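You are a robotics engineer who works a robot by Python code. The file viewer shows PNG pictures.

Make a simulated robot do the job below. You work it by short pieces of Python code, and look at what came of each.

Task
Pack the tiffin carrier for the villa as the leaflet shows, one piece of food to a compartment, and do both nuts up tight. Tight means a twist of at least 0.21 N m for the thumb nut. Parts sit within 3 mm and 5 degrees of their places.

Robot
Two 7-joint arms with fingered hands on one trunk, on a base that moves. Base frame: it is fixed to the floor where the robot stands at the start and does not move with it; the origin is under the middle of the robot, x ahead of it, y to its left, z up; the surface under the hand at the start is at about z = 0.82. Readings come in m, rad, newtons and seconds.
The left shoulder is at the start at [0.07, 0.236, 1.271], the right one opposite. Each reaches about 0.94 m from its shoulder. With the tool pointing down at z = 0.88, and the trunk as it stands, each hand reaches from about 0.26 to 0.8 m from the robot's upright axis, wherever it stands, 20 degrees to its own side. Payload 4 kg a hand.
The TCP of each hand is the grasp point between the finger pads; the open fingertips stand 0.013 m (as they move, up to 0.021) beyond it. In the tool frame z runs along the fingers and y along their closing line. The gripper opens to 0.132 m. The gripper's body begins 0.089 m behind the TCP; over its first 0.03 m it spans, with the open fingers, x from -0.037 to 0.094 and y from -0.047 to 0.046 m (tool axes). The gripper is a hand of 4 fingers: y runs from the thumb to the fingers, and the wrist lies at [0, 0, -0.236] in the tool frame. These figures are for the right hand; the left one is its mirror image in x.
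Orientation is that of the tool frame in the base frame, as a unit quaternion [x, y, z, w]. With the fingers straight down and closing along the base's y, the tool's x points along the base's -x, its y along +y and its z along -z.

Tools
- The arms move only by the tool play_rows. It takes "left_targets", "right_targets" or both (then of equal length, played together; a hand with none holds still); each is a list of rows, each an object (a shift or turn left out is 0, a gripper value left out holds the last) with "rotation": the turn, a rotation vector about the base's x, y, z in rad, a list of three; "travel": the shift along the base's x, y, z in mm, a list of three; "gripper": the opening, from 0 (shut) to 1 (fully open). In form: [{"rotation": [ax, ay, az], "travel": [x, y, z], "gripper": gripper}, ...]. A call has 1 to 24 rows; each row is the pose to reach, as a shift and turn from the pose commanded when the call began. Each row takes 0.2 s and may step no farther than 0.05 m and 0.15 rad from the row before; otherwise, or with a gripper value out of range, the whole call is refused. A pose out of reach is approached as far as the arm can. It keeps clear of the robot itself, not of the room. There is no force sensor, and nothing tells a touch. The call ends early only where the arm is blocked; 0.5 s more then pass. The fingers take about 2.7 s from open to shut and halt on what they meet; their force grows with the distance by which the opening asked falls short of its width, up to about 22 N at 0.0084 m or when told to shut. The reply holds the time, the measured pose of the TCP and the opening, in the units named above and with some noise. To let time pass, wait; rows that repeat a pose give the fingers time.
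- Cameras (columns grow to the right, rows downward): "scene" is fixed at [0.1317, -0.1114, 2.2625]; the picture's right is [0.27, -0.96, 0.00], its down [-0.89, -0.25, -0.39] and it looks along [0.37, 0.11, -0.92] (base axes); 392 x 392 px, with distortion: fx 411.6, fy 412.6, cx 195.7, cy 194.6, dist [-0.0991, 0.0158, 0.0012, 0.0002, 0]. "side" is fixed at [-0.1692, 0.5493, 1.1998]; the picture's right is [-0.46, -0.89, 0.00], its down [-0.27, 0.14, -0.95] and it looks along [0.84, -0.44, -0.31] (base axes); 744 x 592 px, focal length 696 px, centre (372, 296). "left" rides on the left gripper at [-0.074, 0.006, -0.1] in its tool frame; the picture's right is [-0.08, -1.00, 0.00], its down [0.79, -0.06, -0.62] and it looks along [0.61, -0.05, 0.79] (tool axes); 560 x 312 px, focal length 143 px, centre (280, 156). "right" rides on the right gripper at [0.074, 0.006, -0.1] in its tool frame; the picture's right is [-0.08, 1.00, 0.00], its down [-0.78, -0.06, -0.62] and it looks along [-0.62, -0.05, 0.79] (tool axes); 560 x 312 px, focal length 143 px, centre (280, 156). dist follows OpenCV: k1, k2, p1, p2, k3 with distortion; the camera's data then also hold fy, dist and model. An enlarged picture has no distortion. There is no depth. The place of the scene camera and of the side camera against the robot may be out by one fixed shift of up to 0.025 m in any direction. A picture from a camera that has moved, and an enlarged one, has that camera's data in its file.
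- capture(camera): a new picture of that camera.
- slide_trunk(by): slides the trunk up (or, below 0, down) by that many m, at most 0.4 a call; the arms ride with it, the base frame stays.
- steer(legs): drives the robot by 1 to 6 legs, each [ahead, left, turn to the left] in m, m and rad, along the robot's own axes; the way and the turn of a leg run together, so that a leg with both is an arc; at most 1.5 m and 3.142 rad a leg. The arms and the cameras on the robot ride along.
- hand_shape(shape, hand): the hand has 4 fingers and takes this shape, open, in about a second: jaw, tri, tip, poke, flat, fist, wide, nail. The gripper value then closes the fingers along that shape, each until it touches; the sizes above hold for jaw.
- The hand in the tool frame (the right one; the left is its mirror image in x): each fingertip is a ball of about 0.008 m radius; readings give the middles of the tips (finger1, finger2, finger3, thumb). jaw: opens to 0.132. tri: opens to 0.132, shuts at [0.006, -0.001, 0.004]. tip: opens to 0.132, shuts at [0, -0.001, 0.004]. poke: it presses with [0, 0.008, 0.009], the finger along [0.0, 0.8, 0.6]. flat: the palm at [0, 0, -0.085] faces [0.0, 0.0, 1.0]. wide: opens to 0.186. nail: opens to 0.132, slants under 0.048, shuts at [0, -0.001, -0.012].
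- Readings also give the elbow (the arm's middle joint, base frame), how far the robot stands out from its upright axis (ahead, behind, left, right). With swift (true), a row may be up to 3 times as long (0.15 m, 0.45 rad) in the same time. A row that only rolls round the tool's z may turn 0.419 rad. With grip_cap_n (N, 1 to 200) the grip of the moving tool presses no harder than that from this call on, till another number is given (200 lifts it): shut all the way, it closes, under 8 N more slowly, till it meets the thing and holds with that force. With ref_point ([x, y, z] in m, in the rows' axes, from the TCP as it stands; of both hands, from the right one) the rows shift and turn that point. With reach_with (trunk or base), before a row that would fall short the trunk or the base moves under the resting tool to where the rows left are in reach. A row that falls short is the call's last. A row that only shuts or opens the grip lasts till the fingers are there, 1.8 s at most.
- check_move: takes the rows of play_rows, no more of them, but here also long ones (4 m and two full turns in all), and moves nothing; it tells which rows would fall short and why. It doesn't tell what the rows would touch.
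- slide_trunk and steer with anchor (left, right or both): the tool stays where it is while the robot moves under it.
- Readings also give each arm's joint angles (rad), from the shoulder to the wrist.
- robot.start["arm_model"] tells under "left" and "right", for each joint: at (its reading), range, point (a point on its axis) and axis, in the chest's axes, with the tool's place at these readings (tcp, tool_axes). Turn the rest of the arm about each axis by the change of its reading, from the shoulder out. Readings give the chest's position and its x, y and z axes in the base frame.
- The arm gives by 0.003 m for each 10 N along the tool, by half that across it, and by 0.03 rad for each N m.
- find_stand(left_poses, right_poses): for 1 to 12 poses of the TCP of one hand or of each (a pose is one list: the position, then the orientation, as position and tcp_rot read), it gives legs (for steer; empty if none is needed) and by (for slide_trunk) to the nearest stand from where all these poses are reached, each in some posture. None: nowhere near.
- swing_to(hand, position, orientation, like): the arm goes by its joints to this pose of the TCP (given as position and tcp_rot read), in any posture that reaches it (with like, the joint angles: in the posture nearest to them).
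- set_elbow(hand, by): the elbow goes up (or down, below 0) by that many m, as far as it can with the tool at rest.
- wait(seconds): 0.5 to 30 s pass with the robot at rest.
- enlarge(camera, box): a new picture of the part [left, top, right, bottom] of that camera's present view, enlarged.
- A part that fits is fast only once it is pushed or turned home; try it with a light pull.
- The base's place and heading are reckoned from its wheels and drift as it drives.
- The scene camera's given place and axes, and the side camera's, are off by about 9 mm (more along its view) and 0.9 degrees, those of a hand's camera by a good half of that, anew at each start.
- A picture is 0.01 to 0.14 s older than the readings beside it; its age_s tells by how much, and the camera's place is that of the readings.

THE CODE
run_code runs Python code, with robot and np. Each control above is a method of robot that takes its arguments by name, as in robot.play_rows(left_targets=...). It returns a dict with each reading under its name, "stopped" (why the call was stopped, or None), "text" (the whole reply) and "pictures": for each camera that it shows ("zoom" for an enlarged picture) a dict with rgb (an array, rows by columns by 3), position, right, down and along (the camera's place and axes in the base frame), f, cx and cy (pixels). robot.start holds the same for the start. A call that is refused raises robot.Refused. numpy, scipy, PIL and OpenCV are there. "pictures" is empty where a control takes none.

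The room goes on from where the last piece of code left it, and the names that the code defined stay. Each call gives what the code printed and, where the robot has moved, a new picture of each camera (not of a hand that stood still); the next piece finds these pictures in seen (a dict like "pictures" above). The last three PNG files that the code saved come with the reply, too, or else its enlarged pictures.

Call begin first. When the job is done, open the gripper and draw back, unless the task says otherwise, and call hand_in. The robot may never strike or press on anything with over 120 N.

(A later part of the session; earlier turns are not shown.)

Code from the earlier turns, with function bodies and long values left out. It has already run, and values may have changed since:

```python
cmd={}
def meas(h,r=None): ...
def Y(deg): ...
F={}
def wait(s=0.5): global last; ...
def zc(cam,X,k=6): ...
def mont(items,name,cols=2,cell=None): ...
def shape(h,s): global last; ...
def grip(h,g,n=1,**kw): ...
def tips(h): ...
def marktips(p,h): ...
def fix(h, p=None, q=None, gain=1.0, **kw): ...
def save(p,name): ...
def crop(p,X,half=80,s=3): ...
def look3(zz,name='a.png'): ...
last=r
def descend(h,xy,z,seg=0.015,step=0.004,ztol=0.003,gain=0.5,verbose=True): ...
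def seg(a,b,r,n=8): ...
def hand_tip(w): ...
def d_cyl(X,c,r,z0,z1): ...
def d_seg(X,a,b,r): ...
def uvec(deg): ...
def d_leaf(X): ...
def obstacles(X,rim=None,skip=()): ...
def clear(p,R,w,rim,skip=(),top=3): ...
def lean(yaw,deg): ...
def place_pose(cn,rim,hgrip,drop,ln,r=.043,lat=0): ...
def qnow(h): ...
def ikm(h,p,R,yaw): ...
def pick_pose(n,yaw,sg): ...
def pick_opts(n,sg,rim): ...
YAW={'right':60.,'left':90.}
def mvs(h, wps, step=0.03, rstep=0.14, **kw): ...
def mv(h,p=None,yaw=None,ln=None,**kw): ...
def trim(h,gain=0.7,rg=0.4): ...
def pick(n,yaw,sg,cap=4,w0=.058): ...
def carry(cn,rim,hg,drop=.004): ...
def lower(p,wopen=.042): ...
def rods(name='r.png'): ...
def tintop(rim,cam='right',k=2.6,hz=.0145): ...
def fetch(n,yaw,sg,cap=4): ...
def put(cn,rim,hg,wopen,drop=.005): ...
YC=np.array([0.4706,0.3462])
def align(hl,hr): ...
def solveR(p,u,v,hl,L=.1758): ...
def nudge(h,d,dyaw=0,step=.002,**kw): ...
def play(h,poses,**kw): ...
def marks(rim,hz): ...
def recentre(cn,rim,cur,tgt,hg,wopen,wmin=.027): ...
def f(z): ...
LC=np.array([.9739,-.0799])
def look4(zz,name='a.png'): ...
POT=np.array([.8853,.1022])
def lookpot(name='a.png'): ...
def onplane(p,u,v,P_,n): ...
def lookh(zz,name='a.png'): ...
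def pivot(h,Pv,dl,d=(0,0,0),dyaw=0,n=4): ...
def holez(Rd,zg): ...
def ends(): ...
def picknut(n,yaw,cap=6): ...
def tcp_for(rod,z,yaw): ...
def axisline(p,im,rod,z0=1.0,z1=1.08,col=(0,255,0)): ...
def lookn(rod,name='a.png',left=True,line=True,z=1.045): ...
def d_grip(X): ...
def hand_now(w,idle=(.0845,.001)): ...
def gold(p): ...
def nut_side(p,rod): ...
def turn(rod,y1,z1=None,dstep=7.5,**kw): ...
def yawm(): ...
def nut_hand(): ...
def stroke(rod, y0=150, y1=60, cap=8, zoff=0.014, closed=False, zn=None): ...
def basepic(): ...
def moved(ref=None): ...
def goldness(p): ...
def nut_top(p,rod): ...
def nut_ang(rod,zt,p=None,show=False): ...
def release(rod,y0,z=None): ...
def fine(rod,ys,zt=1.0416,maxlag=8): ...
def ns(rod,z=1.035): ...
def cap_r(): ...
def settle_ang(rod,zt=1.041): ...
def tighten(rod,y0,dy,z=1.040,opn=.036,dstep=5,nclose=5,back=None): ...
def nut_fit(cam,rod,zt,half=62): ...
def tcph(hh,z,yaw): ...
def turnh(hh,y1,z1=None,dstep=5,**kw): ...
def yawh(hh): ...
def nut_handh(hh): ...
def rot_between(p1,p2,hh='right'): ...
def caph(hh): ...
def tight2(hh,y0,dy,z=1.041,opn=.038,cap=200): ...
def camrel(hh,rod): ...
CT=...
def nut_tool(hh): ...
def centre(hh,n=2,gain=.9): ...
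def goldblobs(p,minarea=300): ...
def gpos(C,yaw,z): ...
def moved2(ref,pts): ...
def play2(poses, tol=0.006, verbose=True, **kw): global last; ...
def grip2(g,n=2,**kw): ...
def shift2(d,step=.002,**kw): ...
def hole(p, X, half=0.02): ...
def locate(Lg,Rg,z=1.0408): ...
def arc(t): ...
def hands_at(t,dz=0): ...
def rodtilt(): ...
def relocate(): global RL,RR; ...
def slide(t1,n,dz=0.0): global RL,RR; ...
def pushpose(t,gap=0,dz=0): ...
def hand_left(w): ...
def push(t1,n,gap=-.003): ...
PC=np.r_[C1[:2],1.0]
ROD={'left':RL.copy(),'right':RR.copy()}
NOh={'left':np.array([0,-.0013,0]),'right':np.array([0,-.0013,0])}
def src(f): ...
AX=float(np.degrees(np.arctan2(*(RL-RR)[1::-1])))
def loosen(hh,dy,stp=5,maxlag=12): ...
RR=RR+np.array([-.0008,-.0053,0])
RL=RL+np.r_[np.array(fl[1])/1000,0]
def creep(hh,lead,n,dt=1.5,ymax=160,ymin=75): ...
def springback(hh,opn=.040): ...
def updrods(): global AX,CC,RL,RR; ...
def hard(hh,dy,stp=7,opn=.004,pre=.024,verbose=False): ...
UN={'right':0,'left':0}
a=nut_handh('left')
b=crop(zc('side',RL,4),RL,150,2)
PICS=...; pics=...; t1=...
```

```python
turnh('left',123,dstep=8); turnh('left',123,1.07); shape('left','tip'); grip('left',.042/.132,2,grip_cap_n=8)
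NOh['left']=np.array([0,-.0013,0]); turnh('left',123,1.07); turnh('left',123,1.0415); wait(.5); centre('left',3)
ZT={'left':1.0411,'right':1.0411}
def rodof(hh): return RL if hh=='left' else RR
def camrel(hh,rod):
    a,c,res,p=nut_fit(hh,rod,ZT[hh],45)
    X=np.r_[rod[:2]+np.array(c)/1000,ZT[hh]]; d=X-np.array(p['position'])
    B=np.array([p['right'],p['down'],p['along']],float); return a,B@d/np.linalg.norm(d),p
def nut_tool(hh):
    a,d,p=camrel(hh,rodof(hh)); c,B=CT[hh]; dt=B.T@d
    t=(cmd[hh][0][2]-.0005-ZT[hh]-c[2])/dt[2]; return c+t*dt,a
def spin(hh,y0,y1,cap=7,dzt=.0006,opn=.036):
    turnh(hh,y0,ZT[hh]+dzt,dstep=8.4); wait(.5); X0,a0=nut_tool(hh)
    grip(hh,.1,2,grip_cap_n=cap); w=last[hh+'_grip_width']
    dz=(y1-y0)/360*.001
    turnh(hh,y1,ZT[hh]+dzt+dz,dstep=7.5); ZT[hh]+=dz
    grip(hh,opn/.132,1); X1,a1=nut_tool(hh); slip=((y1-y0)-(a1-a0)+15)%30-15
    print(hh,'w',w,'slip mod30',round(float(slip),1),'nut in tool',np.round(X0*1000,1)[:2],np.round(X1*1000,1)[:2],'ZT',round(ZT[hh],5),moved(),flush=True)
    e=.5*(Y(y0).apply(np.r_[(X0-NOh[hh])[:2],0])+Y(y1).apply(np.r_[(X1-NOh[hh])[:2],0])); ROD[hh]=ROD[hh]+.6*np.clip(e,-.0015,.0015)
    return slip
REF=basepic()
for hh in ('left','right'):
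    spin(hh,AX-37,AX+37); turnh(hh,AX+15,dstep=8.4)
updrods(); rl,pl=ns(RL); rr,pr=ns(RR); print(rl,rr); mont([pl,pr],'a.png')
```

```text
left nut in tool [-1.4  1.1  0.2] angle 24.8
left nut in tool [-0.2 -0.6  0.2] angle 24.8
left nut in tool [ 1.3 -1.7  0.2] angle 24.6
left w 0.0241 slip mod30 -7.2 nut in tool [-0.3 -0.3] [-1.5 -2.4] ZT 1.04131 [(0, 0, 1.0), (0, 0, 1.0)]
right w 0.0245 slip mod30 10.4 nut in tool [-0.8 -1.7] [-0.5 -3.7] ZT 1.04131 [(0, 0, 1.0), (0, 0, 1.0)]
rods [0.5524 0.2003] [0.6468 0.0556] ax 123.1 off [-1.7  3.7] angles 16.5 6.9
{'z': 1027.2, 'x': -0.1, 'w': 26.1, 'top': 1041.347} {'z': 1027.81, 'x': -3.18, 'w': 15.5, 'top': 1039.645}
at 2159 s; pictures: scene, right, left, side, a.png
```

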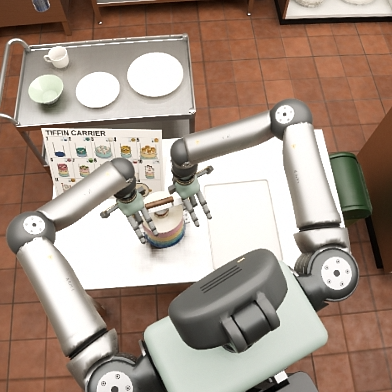

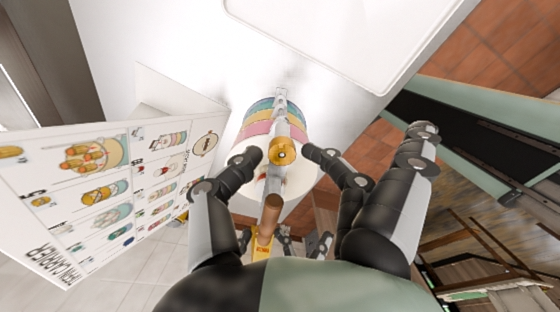

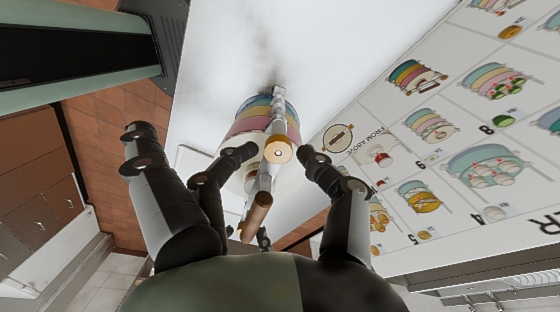

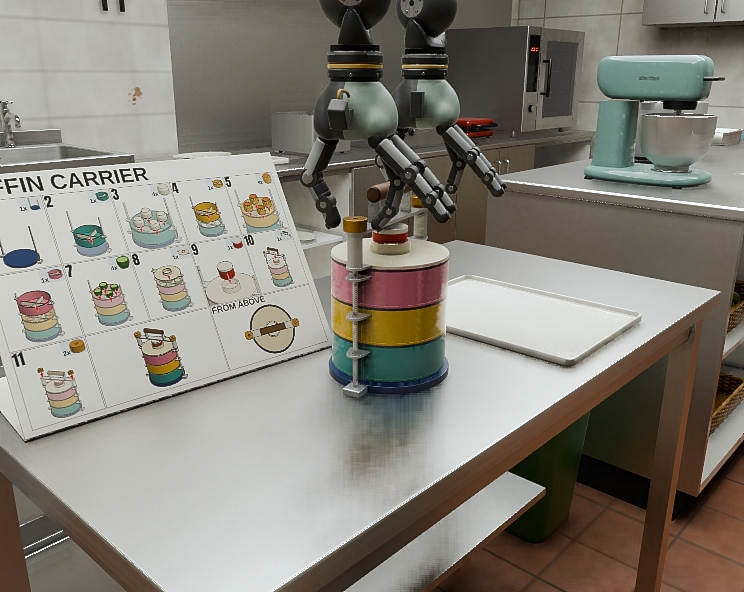

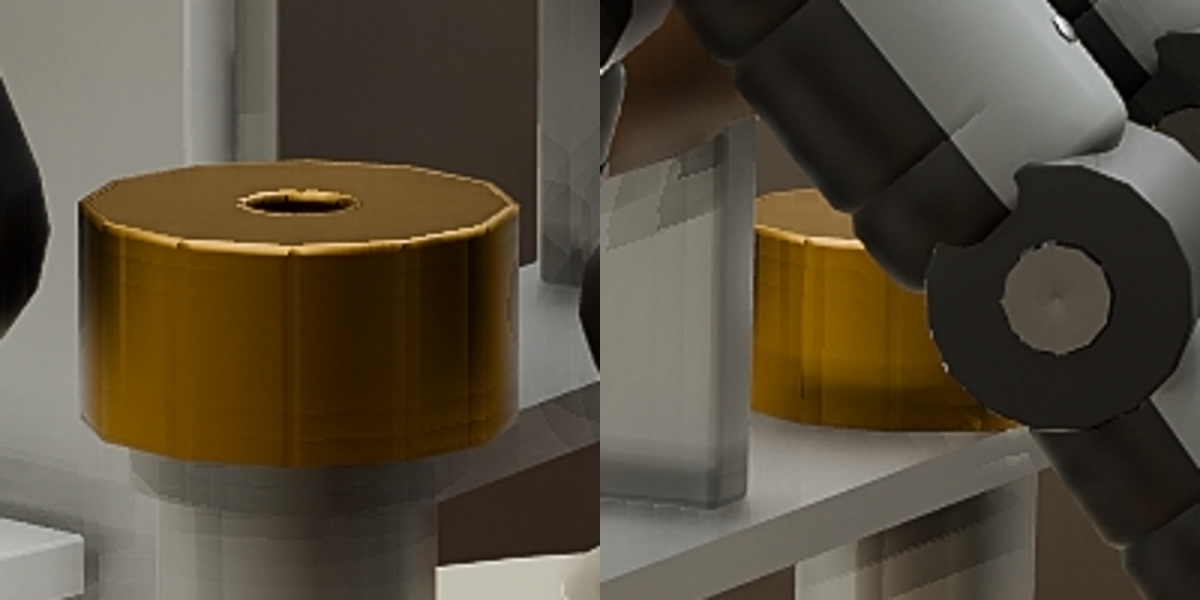

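```python
turnh('right',96.9,dstep=8.4); wait(.5); centre('right',2)
grip('right',.1,3,grip_cap_n=8); print(last['right_grip_width'])
t1=loosen('right',54,stp=9); springback('right')
turnh('left',106.5,dstep=8.4); wait(.5); centre('left',2)
grip('left',.1,3,grip_cap_n=8); print(last['left_grip_width'])
t1=loosen('left',54,stp=9); springback('left')
```

```text
right nut in tool [-0.  -1.8  0.1] angle 7.1
0.0226
hand 9.0 nut 9.0 dyaw -0.05 w 0.0226 tips [-0.0002, 0.0185, 0.0051] [0.0003, -0.0193, 0.0037] [(0, 0, 1.0), (0, 0, 1.0)]
hand 18.0 nut 18.0 dyaw -0.25 w 0.0226 tips [-0.0002, 0.0185, 0.0051] [0.0003, -0.0193, 0.0037] [(0, 0, 1.0), (0, 0, 1.0)]
hand 27.0 nut 26.8 dyaw -0.11 w 0.0226 tips [-0.0002, 0.0185, 0.0051] [0.0003, -0.0193, 0.0037] [(0, 0, 1.0), (0, 0, 1.0)]
hand 36.0 nut 35.7 dyaw 0.18 w 0.0226 tips [-0.0002, 0.0185, 0.0051] [0.0003, -0.0193, 0.0037] [(0, 0, 1.0), (0, 0, 1.0)]
hand 45.0 nut 45.1 dyaw 0.03 w 0.0226 tips [-0.0002, 0.0185, 0.0051] [0.0003, -0.0193, 0.0037] [(0, 0, 1.0), (0, 0, 1.0)]
hand 54.0 nut 53.8 dyaw 0.14 w 0.0223 tips [-0.0002, 0.0185, 0.0051] [0.0003, -0.0193, 0.0037] [(0, 0, 1.0), (0, 0, 1.0)]
right spring-back ([0.046, -0.049, -0.039], 0.081) j7 0.0 dp [-1.  -1.4 -0.7] tq 0.023
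left nut in tool [ 0.2 -1.5  0.1] angle 16.9
0.0213
hand 9.0 nut 6.8 dyaw -0.18 w 0.021 tips [-0.0006, 0.0182, 0.0046] [0.0003, -0.0206, 0.0031] [(0, 0, 1.0), (0, 0, 1.0)]
hand 18.0 nut 15.6 dyaw 0.06 w 0.021 tips [-0.0006, 0.0182, 0.0046] [0.0003, -0.0206, 0.0031] [(0, 0, 1.0), (0, 0, 1.0)]
hand 27.0 nut 23.4 dyaw -0.02 w 0.021 tips [-0.0006, 0.0182, 0.0046] [0.0003, -0.0206, 0.0031] [(0, 0, 1.0), (0, 0, 1.0)]
hand 36.0 nut 32.8 dyaw -0.2 w 0.021 tips [-0.0006, 0.0182, 0.0046] [0.0003, -0.0206, 0.0031] [(0, 0, 0.99), (0, 0, 1.0)]
hand 45.0 nut 41.4 dyaw -0.1 w 0.021 tips [-0.0006, 0.0182, 0.0046] [0.0003, -0.0206, 0.0031] [(0, 0, 0.99), (0, 0, 1.0)]
hand 54.0 nut 50.9 dyaw 0.05 w 0.021 tips [-0.0006, 0.0182, 0.0046] [0.0003, -0.0206, 0.0031] [(0, 0, 0.99), (0, 0, 1.0)]
left spring-back ([0.016, -0.045, 0.031], 0.031) j7 0.002 dp [-0.2 -0.3  0.4] tq -0.018
at 2186 s; pictures: scene, right, left, side, 5506_zoom.png, 5510_zoom.png, 5512_zoom.png
```

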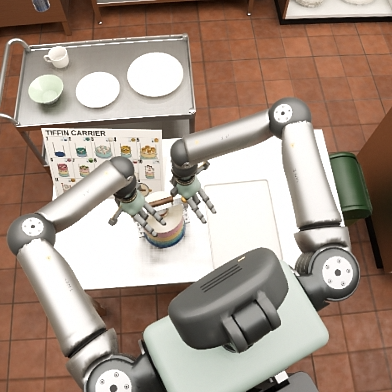

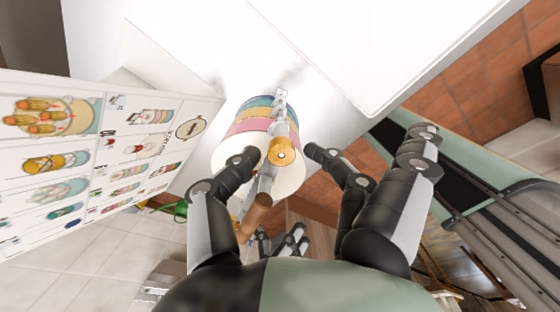

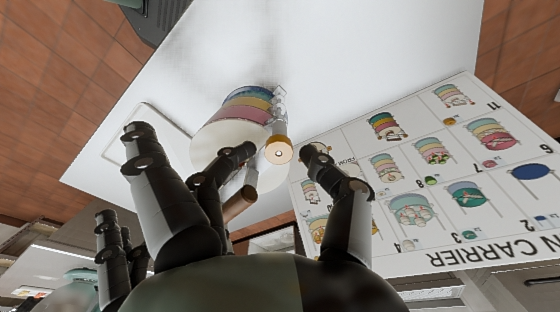

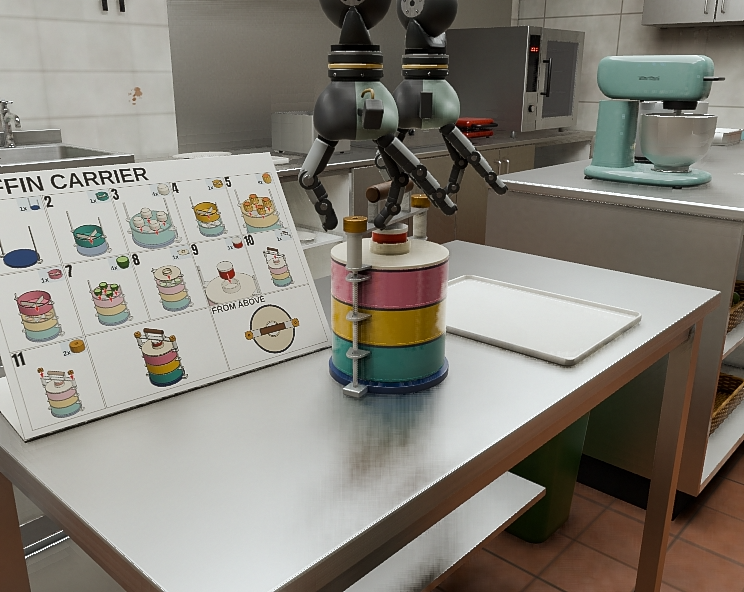

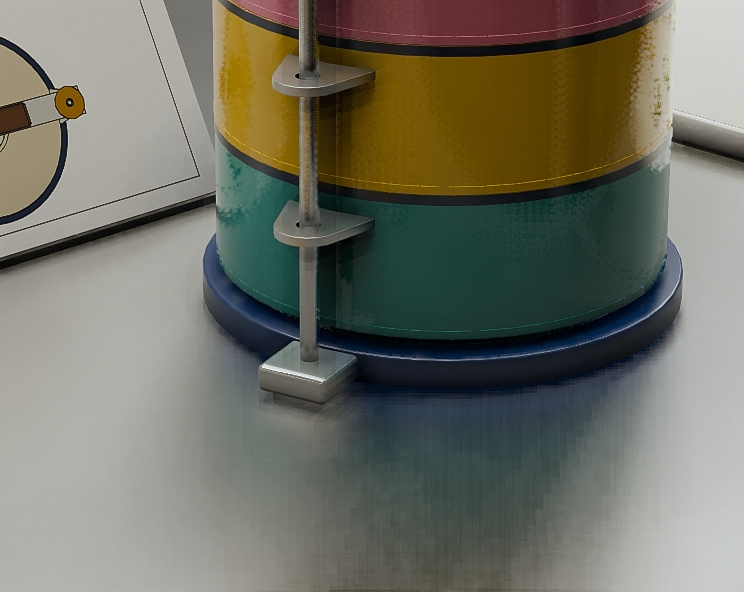

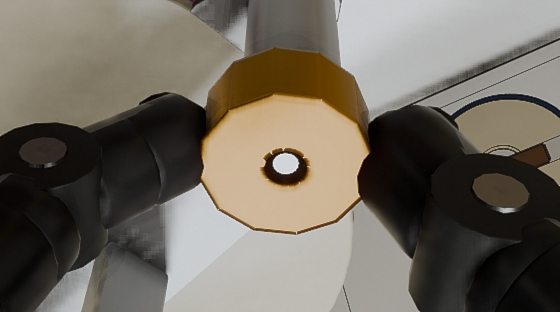

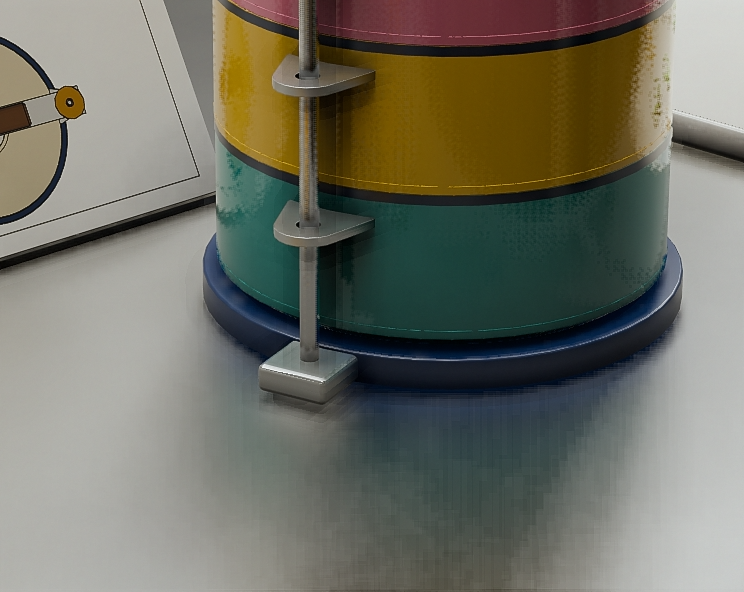

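```python
ZT={'left':1.0415,'right':1.0415}
for k in range(9):
    for hh in ('left','right'): spin(hh,AX-37,AX+37,cap=6)
updrods(); rl,pl=ns(RL); rr,pr=ns(RR); print(rl,rr); mont([pl,pr],'a.png')
```

```text
left w 0.0209 slip mod30 0.0 nut in tool [ 0.2 -1. ] [-0.1 -2.4] ZT 1.04171 [(0, 0, 0.99), (0, 0, 1.0)]
right w 0.0256 slip mod30 7.1 nut in tool [-0.9 -1.3] [-1.7 -2.8] ZT 1.04171 [(0, 0, 0.99), (0, 0, 1.0)]
left w 0.0231 slip mod30 11.5 nut in tool [ 1.2 -1.4] [-0.8 -2.1] ZT 1.04191 [(0, 0, 0.99), (0, 0, 1.0)]
right w 0.0244 slip mod30 0.4 nut in tool [ 1.6 -1.7] [-0.3 -2.2] ZT 1.04191 [(0, 0, 0.99), (0, 0, 1.0)]
left w 0.0226 slip mod30 0.6 nut in tool [ 1.1 -1.2] [-1.  -2.3] ZT 1.04212 [(0, 0, 0.99), (0, 0, 1.0)]
right w 0.0243 slip mod30 11.6 nut in tool [ 1. -2.] [-0.  -2.2] ZT 1.04212 [(0, 0, 0.99), (0, 0, 1.0)]
left w 0.0227 slip mod30 9.8 nut in tool [ 0.5 -2.3] [ 0.2 -3. ] ZT 1.04232 [(0, 0, 0.99), (0, 0, 1.0)]
right w 0.0225 slip mod30 0.7 nut in tool [ 1.5 -1.5] [-0.5 -2.3] ZT 1.04232 [(0, 0, 0.99), (0, 0, 1.0)]
left w 0.0236 slip mod30 1.4 nut in tool [ 0.  -1.9] [-0.5 -1.8] ZT 1.04253 [(0, 0, 0.99), (0, 0, 1.0)]
right w 0.0245 slip mod30 -9.3 nut in tool [ 1.  -1.5] [-0.4 -1.6] ZT 1.04253 [(0, 0, 0.99), (0, 0, 1.0)]
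left w 0.0236 slip mod30 6.3 nut in tool [ 0.9 -1.2] [-0.9 -1.5] ZT 1.04273 [(0, 0, 0.99), (0, 0, 1.0)]
right w 0.025 slip mod30 -0.1 nut in tool [ 1.  -1.2] [-0.7 -2.5] ZT 1.04273 [(0, 0, 0.99), (0, 0, 1.0)]
left w 0.0207 slip mod30 1.9 nut in tool [ 0.7 -1.7] [-0.4 -2.1] ZT 1.04294 [(0, 0, 0.99), (0, 0, 1.0)]
right w 0.0247 slip mod30 7.9 nut in tool [ 0.7 -1.5] [-0.8 -2.4] ZT 1.04294 [(0, 0, 0.99), (0, 0, 1.0)]
left w 0.0226 slip mod30 -0.9 nut in tool [ 0.9 -1.2] [-0.3 -1.6] ZT 1.04314 [(0, 0, 0.98), (0, 0, 1.0)]
right w 0.0234 slip mod30 0.0 nut in tool [ 1.6 -2.3] [ 0.3 -2.3] ZT 1.04314 [(0, 0, 0.98), (0, 0, 1.0)]
left w 0.0225 slip mod30 5.5 nut in tool [ 1.5 -1.6] [-0.5 -2.2] ZT 1.04335 [(0, 0, 0.98), (0, 0, 1.0)]
right w 0.0248 slip mod30 -8.2 nut in tool [ 1.7 -1.1] [-2.2 -2.8] ZT 1.04335 [(1, 0, 0.98), (0, 0, 1.0)]
rods [0.5548 0.1996] [0.6458 0.0558] ax 122.3 off [-1.   3.5] angles 9.7 29.0
{'z': 1028.35, 'x': 0.5, 'w': 26.4, 'top': 1042.684} {'z': 1029.38, 'x': 0.1, 'w': 23.9, 'top': 1044.809}
at 2334 s; pictures: scene, right, left, side, a.png
```

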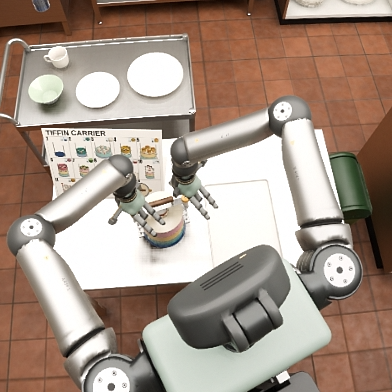

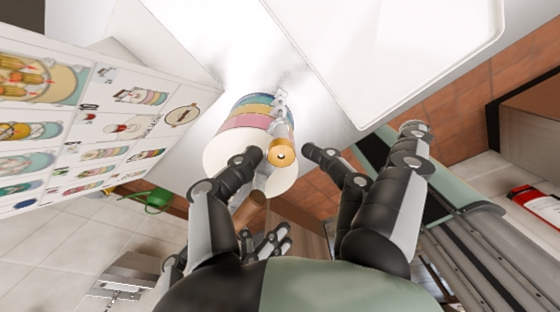

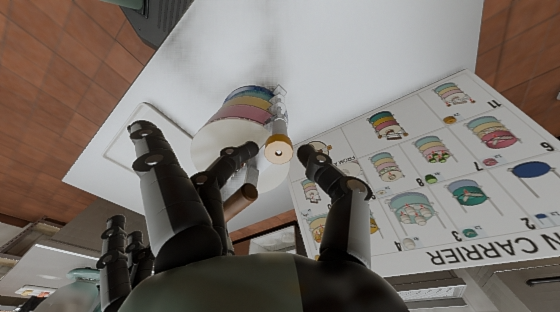

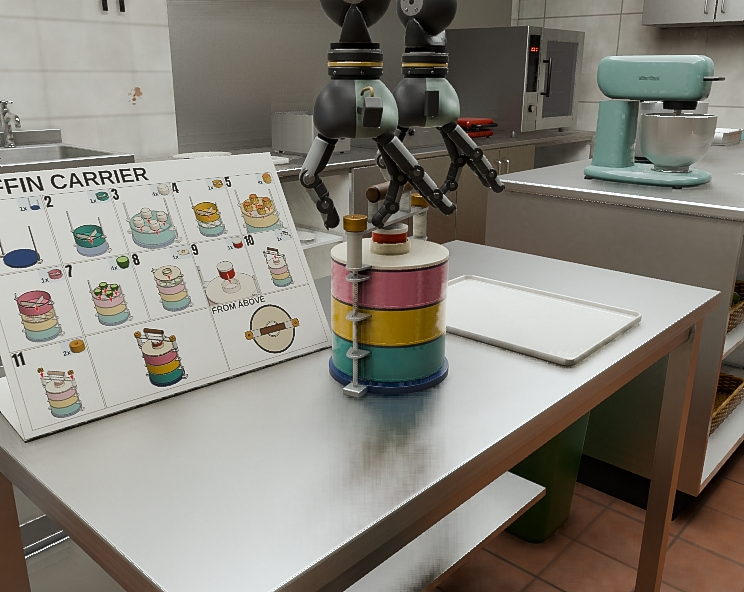

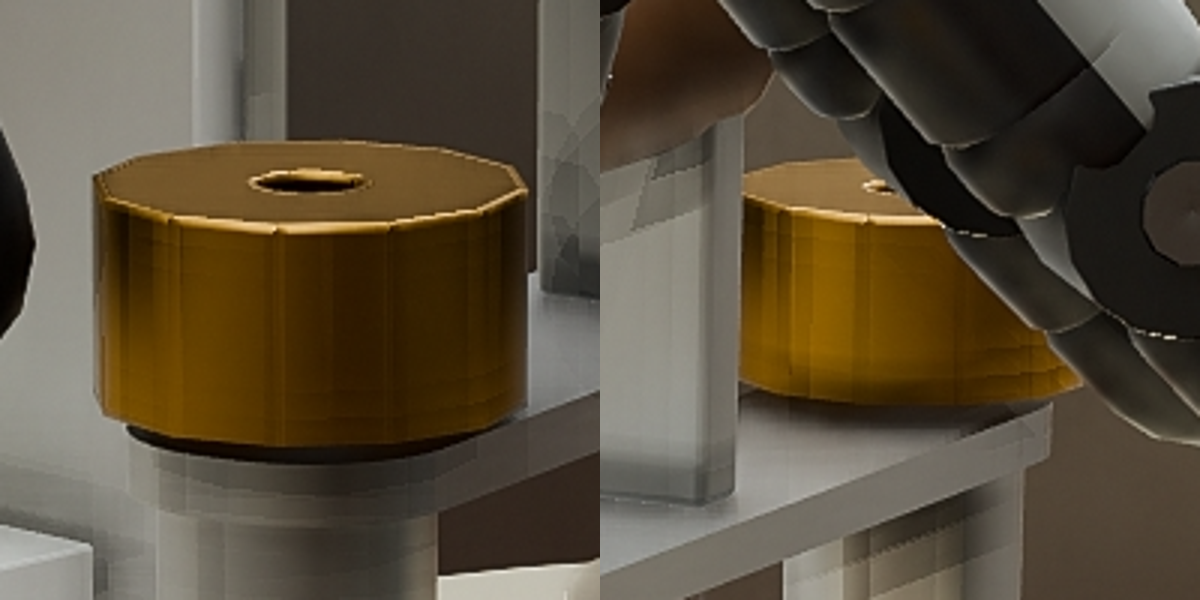

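```python
ZT={'left':1.0431,'right':1.0433}
for k in range(8):
    for hh in ('left','right'): spin(hh,AX-37,AX+37,cap=6)
    print(ns(RL)[0])
updrods(); rl,pl=ns(RL); rr,pr=ns(RR); print(rl,rr); mont([pl,pr],'a.png')
```

```text
left w 0.0225 slip mod30 0.9 nut in tool [ 0.5 -2. ] [-0.4 -2.1] ZT 1.04331 [(1, 0, 0.98), (0, 0, 1.0)]
right w 0.0245 slip mod30 9.5 nut in tool [ 0.5 -1.7] [-0. -2.] ZT 1.04351 [(1, 0, 0.98), (0, 0, 1.0)]
{'z': 1028.49, 'x': 0.51, 'w': 26.2, 'top': 1042.899}
left w 0.0242 slip mod30 -14.3 nut in tool [ 0.6 -1.7] [-0.1 -2. ] ZT 1.04351 [(1, 0, 0.98), (0, 0, 1.0)]
right w 0.0216 slip mod30 2.4 nut in tool [ 0.9 -1. ] [-0.8 -2.4] ZT 1.04371 [(1, 0, 0.98), (0, 0, 1.0)]
{'z': 1028.77, 'x': 0.52, 'w': 26.1, 'top': 1043.056}
left w 0.0218 slip mod30 0.7 nut in tool [ 3.2 -1.7] [-0.3 -2.1] ZT 1.04372 [(1, 0, 0.98), (0, 0, 1.0)]
right w 0.0234 slip mod30 -0.4 nut in tool [ 1.7 -1.4] [-1.1 -2.3] ZT 1.04392 [(1, 0, 0.98), (0, 0, 1.0)]
{'z': 1028.99, 'x': 0.65, 'w': 26.4, 'top': 1043.269}
left w 0.0217 slip mod30 7.6 nut in tool [ 0.4 -1.8] [-1.2 -1.8] ZT 1.04392 [(1, 0, 0.99), (0, 0, 1.0)]
right w 0.0221 slip mod30 5.5 nut in tool [ 2.8 -1.4] [ 0.6 -2.1] ZT 1.04412 [(1, 0, 0.99), (0, 0, 1.0)]
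{'z': 1029.17, 'x': 0.65, 'w': 26.3, 'top': 1043.44}
left w 0.02 slip mod30 1.3 nut in tool [ 2.5 -1.5] [-0.2 -2.1] ZT 1.04413 [(1, 0, 0.99), (0, 0, 1.0)]
right w 0.0243 slip mod30 0.7 nut in tool [ 0.2 -1.4] [-1.1 -2.7] ZT 1.04433 [(1, 0, 0.99), (0, 0, 1.0)]
{'z': 1029.44, 'x': 0.62, 'w': 26.3, 'top': 1043.642}
left w 0.0256 slip mod30 -2.1 nut in tool [ 0.2 -1.5] [-1.3 -1.7] ZT 1.04433 [(1, 0, 0.99), (0, 0, 1.0)]
right w 0.0242 slip mod30 11.1 nut in tool [ 0.4 -1.7] [-0.2 -1.9] ZT 1.04453 [(1, 0, 0.99), (0, 0, 1.0)]
{'z': 1029.57, 'x': 0.65, 'w': 26.3, 'top': 1043.784}
left w 0.025 slip mod30 1.9 nut in tool [ 0.1 -2.1] [-0.3 -2. ] ZT 1.04454 [(1, 0, 0.99), (0, 0, 1.0)]
right w 0.0227 slip mod30 1.0 nut in tool [-0.6 -1.6] [-1.2 -2. ] ZT 1.04474 [(1, 0, 0.99), (0, 0, 1.0)]
{'z': 1029.79, 'x': 0.65, 'w': 26.3, 'top': 1043.968}
left w 0.0221 slip mod30 4.3 nut in tool [ 0.6 -1.3] [-0.1 -2.2] ZT 1.04474 [(1, 0, 0.99), (0, 0, 1.0)]
right w 0.0225 slip mod30 13.3 nut in tool [ 0.4 -1.6] [ 0.6 -1.7] ZT 1.04494 [(1, 0, 0.99), (0, 0, 1.0)]
{'z': 1029.94, 'x': 0.8, 'w': 26.4, 'top': 1044.183}
rods [0.5561 0.2   ] [0.6458 0.0555] ax 121.8 off [-0.3  3.6] angles 7.3 9.2
{'z': 1029.73, 'x': 1.74, 'w': 26.4, 'top': 1043.913} {'z': 1031.18, 'x': 0.74, 'w': 25.7, 'top': 1046.449}
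at 2474 s; pictures: scene, left, side, a.png
```

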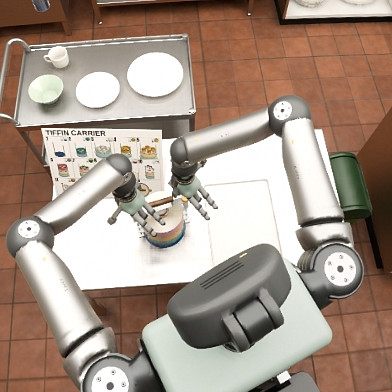

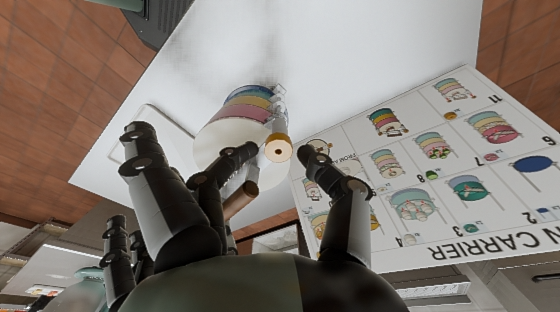

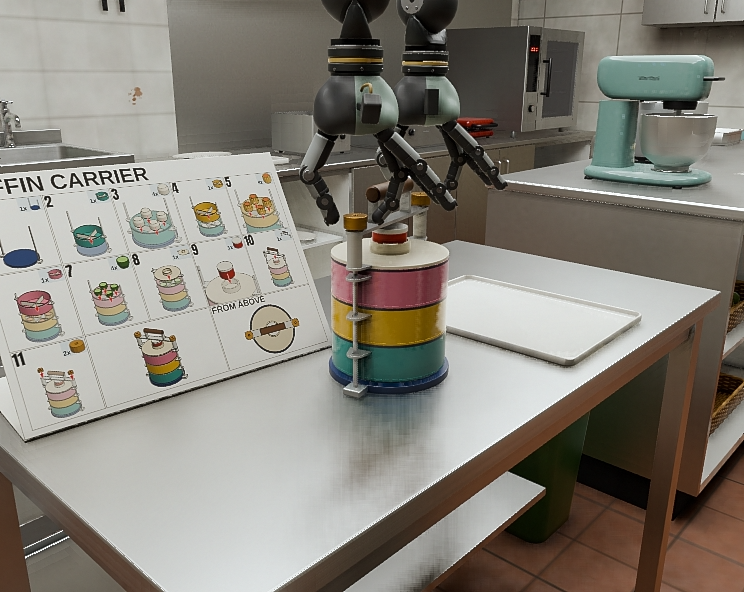

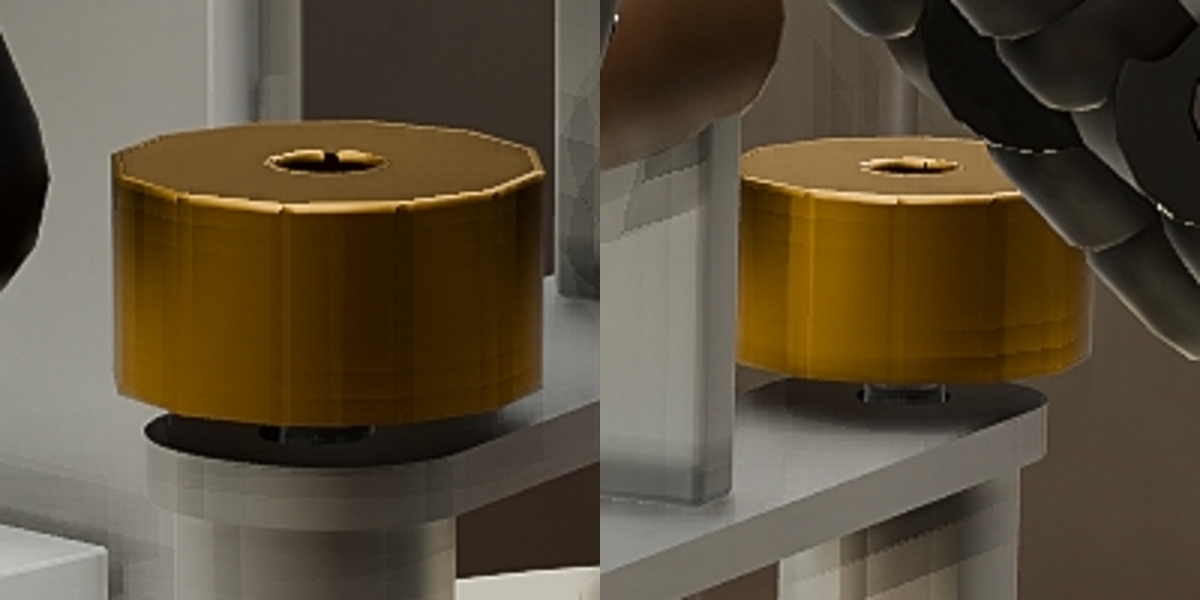

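```python
ZT={'left':1.0443,'right':1.0447}
for k in range(4):
    for hh in ('left','right'):
        spin(hh,AX-37,AX+37,cap=5); ZT[hh]=min(ZT[hh],1.0450)
    print(ns(RL)[0],ns(RR)[0])
rl,pl=ns(RL); rr,pr=ns(RR); mont([pl,pr],'a.png')
print(F, PC, LC, POT, YC, last['chest position'])
```

```text
left w 0.0229 slip mod30 0.6 nut in tool [-1.  -2.2] [ 0.4 -2.2] ZT 1.04451 [(1, 0, 0.99), (0, 0, 1.0)]
right w 0.0212 slip mod30 0.7 nut in tool [ 0.9 -1.9] [-0. -2.] ZT 1.04491 [(1, 0, 0.99), (0, 0, 1.0)]
{'z': 1029.97, 'x': 1.67, 'w': 26.2, 'top': 1044.122} {'z': 1031.29, 'x': 0.68, 'w': 25.7, 'top': 1045.837}
left w 0.0245 slip mod30 -9.6 nut in tool [ 1.2 -1.6] [-1.3 -1.8] ZT 1.04471 [(1, 0, 0.99), (0, 0, 1.0)]
right w 0.0213 slip mod30 14.2 nut in tool [-1.6 -1.7] [-1.5 -2.1] ZT 1.04511 [(1, 0, 0.99), (0, 0, 1.0)]
{'z': 1030.08, 'x': 1.66, 'w': 26.3, 'top': 1044.279} {'z': 1031.41, 'x': -3.14, 'w': 18.0, 'top': 1045.984}
left w 0.0239 slip mod30 -4.8 nut in tool [ 1.2 -0.9] [ 0.  -1.4] ZT 1.04492 [(1, 0, 0.99), (0, 0, 1.0)]
right w 0.0218 slip mod30 -6.5 nut in tool [ 3.3 -1.5] [-0.2 -1.2] ZT 1.04521 [(1, 0, 0.99), (0, 0, 1.0)]
{'z': 1030.23, 'x': 1.85, 'w': 26.5, 'top': 1044.346} {'z': 1031.6, 'x': 0.45, 'w': 25.3, 'top': 1045.769}
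left w 0.0246 slip mod30 12.0 nut in tool [ 1.2 -1.9] [-0.5 -1.8] ZT 1.04512 [(1, 0, 0.99), (0, 0, 1.0)]
right w 0.0229 slip mod30 -4.5 nut in tool [ 0.1 -1.4] [-0.3 -1.9] ZT 1.04521 [(1, 0, 0.99), (0, 0, 1.0)]
{'z': 1030.17, 'x': 2.05, 'w': 26.5, 'top': 1044.338} {'z': 1031.61, 'x': 0.92, 'w': 26.1, 'top': 1046.499}
{'G1': array([ 0.7616, -0.134 ,  0.8529]), 'G2': array([ 0.6693, -0.1205,  0.8529]), 'G3': array([ 0.5955, -0.1132,  0.8529]), 'G4': array([ 0.5865, -0.2451,  0.853 ]), 'O1': array([ 0.7104, -0.0434,  0.8558]), 'O2': array([ 0.6418, -0.0652,  0.8558]), 'O3': array([ 0.5588, -0.1886,  0.8559]), 'O4': array([ 0.7791, -0.1967,  0.8559]), 'W1': array([ 0.7725, -0.0402,  0.855 ]), 'W2': array([ 0.8405, -0.1478,  0.855 ]), 'W3': array([ 0.7058, -0.1891,  0.855 ]), 'W4': array([ 0.6558, -0.2215,  0.855 ]), 'HL': array([0.4457, 0.1516, 0.8635]), 'HR': array([ 0.4673, -0.0229,  0.8636]), 'N1': array([ 0.6274, -0.4065,  0.8348]), 'N2': array([ 0.6615, -0.4967,  0.8347])} [0.6027 0.1308 1.    ] [ 0.9739 -0.0799] [0.8853 0.1022] [0.4706 0.3462] [0.1863, -0.2007, 1.4638]
at 2544 s; pictures: scene, side, a.png
```

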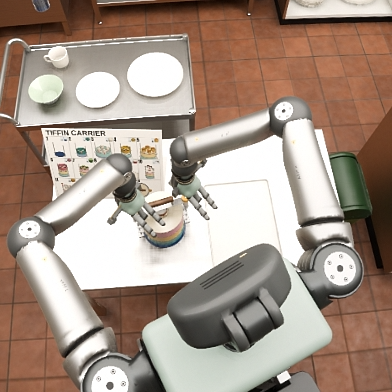

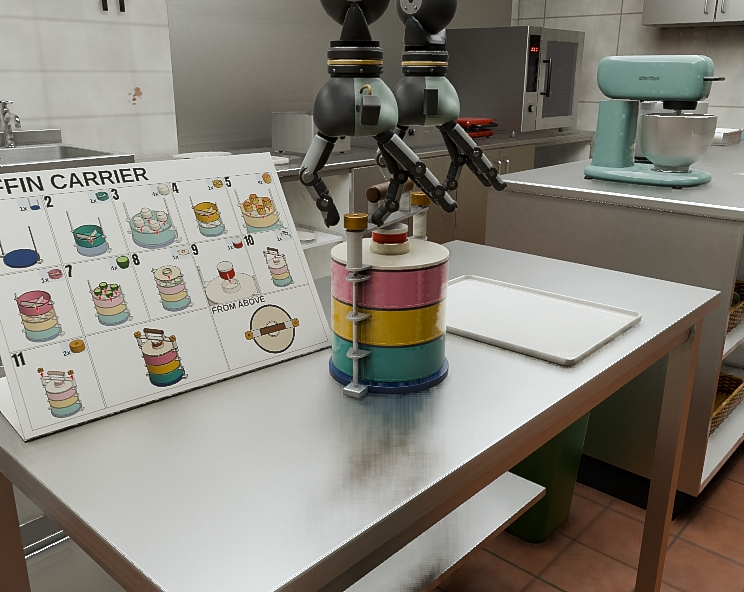

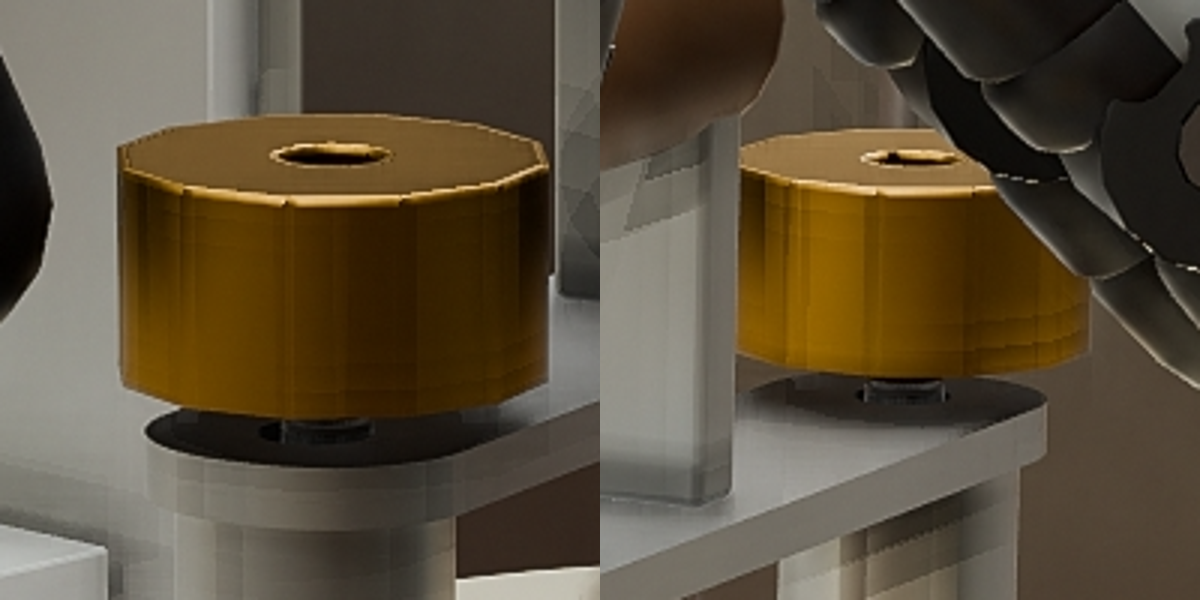

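```python
ZT={'left':1.0448,'right':1.0448}
pics=[]
for hh in ('left','right'):
    turnh(hh,AX,ZT[hh]+.0006,dstep=8.4); wait(.5); a=centre(hh,3); y0=AX-5+(a-(AX-5))%30-15; turnh(hh,y0); wait(.5); centre(hh,3)
    grip(hh,.1,4,grip_cap_n=4); print(last[hh+'_grip_width'])
    turnh(hh,y0+25,ZT[hh]+.0006+.003,dstep=4); wait(.5)
    r_,p_=ns(rodof(hh)); print(hh,r_,np.round((meas(hh)[0]-cmd[hh][0])*1000,1),moved()); pics+=[p_,nut_handh(hh)]
mont(pics,'a.png',2)
```

```text
left nut in tool [ 0.4 -1.4  0.1] angle 6.7
left nut in tool [ 1.3 -1.   0.1] angle 7.4
left nut in tool [-0.6 -1.8  0.1] angle 7.1
left nut in tool [-0.5 -1.4  0.1] angle 7.1
0.0223
left {'z': 1032.16, 'x': 1.5, 'w': 26.7, 'top': 1046.18} [ 0.5  1.  -0.1] [(1, 0, 0.99), (0, 0, 1.0)]
right nut in tool [ 0.7 -1.6  0.1] angle 2.3
right nut in tool [-0.4 -1.4  0.1] angle 2.6
right nut in tool [ 0.9 -1.3  0.1] angle 2.9
right nut in tool [-0.6 -1.   0.1] angle 3.1
right nut in tool [-0.4 -1.3  0.1] angle 2.8
0.0203
right None [-0.7  2.   0.4] [(1, 0, 0.99), (0, 0, 1.0)]
at 2563 s; pictures: scene, right, left, side, a.png
```

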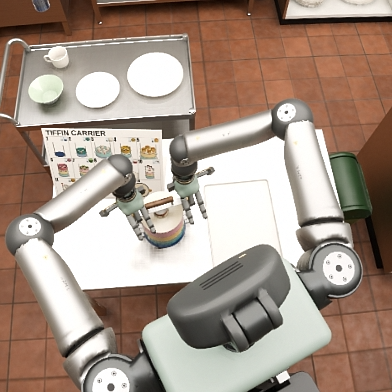

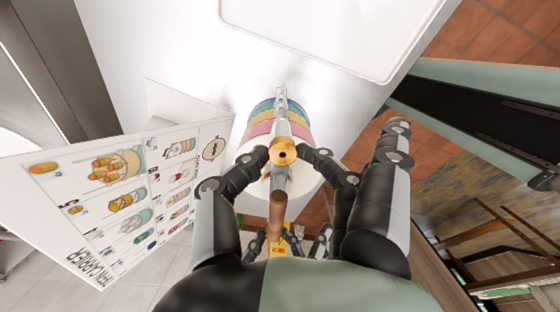

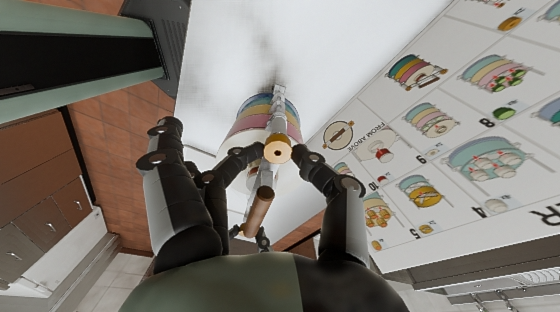

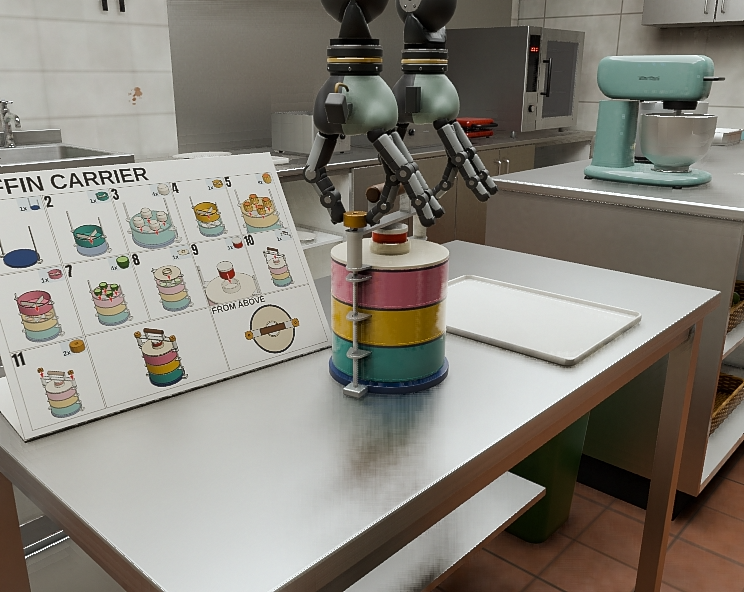

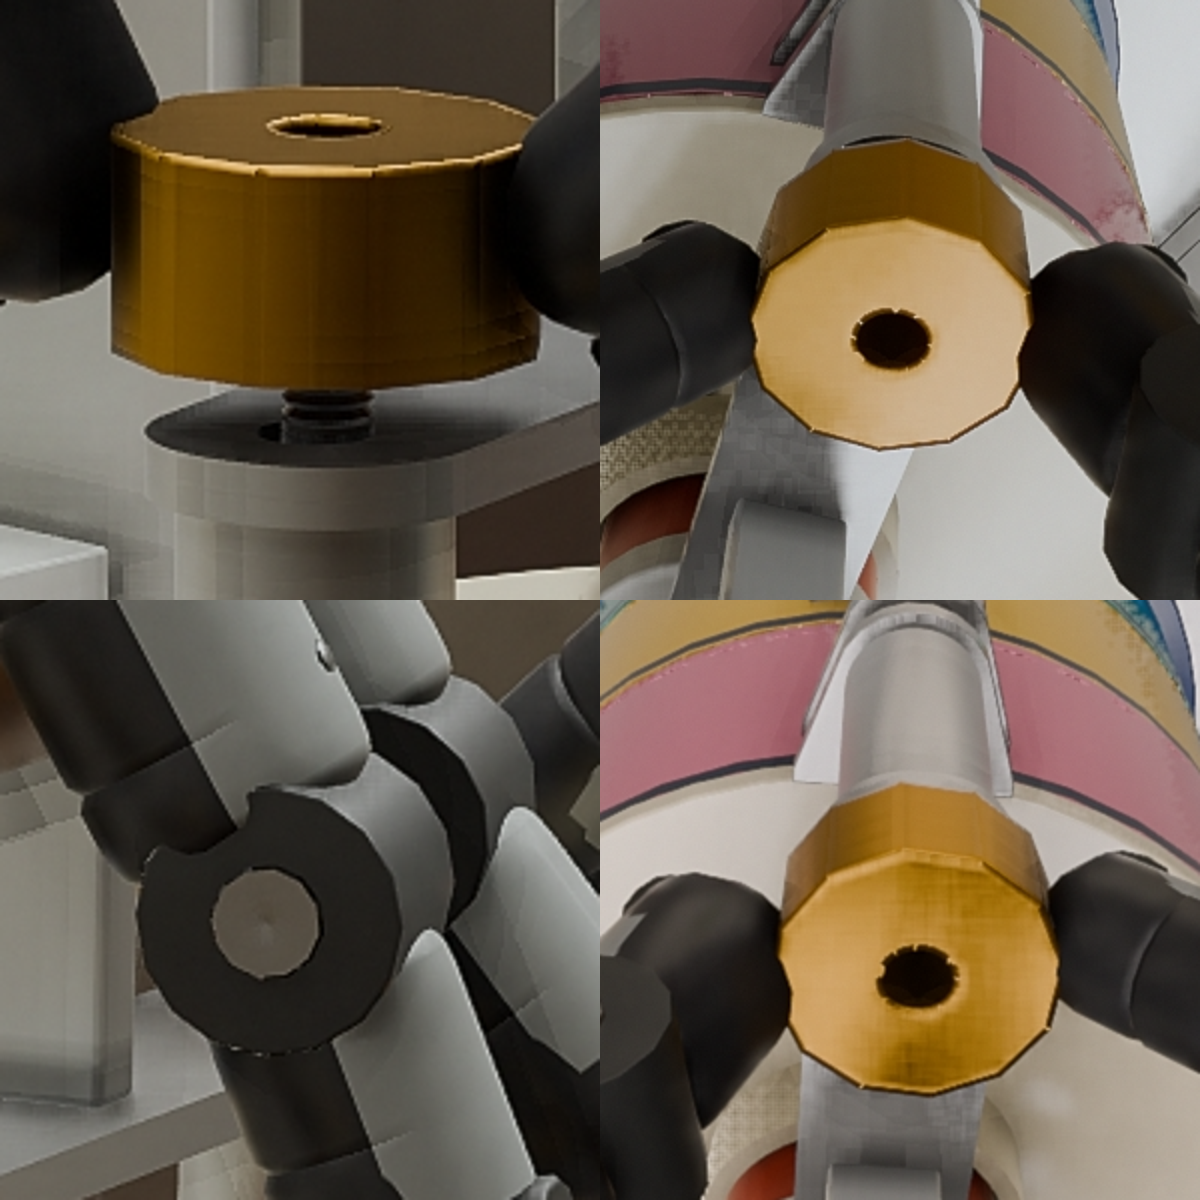

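```python
pics=[]
for hh in ('left','right'):
    y0=YAW[hh]
    for k in range(5):
        z=cmd[hh][0][2]+.003; turnh(hh,y0+(5 if k%2==0 else 0),z,dstep=2); ZT[hh]=z-.0006
        X,a=nut_tool(hh); print(hh,round(z,4),np.round(X*1000,1),last[hh+'_grip_width'],np.round((meas(hh)[0]-cmd[hh][0])*1000,1),moved())
        if abs(X[0])>.0035: break
    X=np.r_[rodof(hh)[:2],1.048]; pics+=[crop(zc('side',X),X,100,3),crop(zc(hh,X+[0,0,.01],5),X+[0,0,.01],150,2)]
mont(pics,'a.png',2)
```

```text
left 1.0514 [-1.  -1.5  0.1] 0.0213 [-1.1  0.4 -0.9] [(1, 0, 0.99), (0, 0, 1.0)]
left 1.0544 [-0.9 -1.4  0.1] 0.0213 [-2.   0.3 -2.1] [(1, 0, 0.99), (0, 0, 1.0)]
left 1.0574 [-0.7 -1.4  0.1] 0.0213 [-1.9  0.2 -1.7] [(1, 0, 0.99), (0, 0, 1.0)]
left 1.0604 [-0.9 -1.6  0.1] 0.0213 [-1.8 -0.  -0.3] [(1, 0, 0.99), (0, 0, 1.0)]
left 1.0634 [-0.7 -1.4  0.1] 0.0213 [-2.8  0.9 -0.7] [(1, 0, 0.99), (0, 0, 1.0)]
right 1.0514 [-0.4 -1.5  0.1] 0.0204 [0.1 1.9 0.7] [(1, 0, 0.99), (0, 0, 1.0)]
right 1.0544 [-0.1 -1.5  0.1] 0.0204 [-1.2  1.3 -0.7] [(1, 0, 0.99), (0, 0, 1.0)]
right 1.0574 [-0.3 -1.6  0.1] 0.0204 [-1.3  2.  -1.3] [(1, 0, 0.99), (0, 0, 1.0)]
right 1.0604 [-0.2 -1.7  0.1] 0.0204 [-1.7  1.8 -1.1] [(1, 0, 0.99), (0, 0, 1.0)]
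right 1.0634 [-0.3 -1.8  0.1] 0.0204 [-2.1  1.8 -0.3] [(1, 0, 0.99), (0, 0, 1.0)]
at 2574 s; pictures: scene, right, left, side, a.png
```

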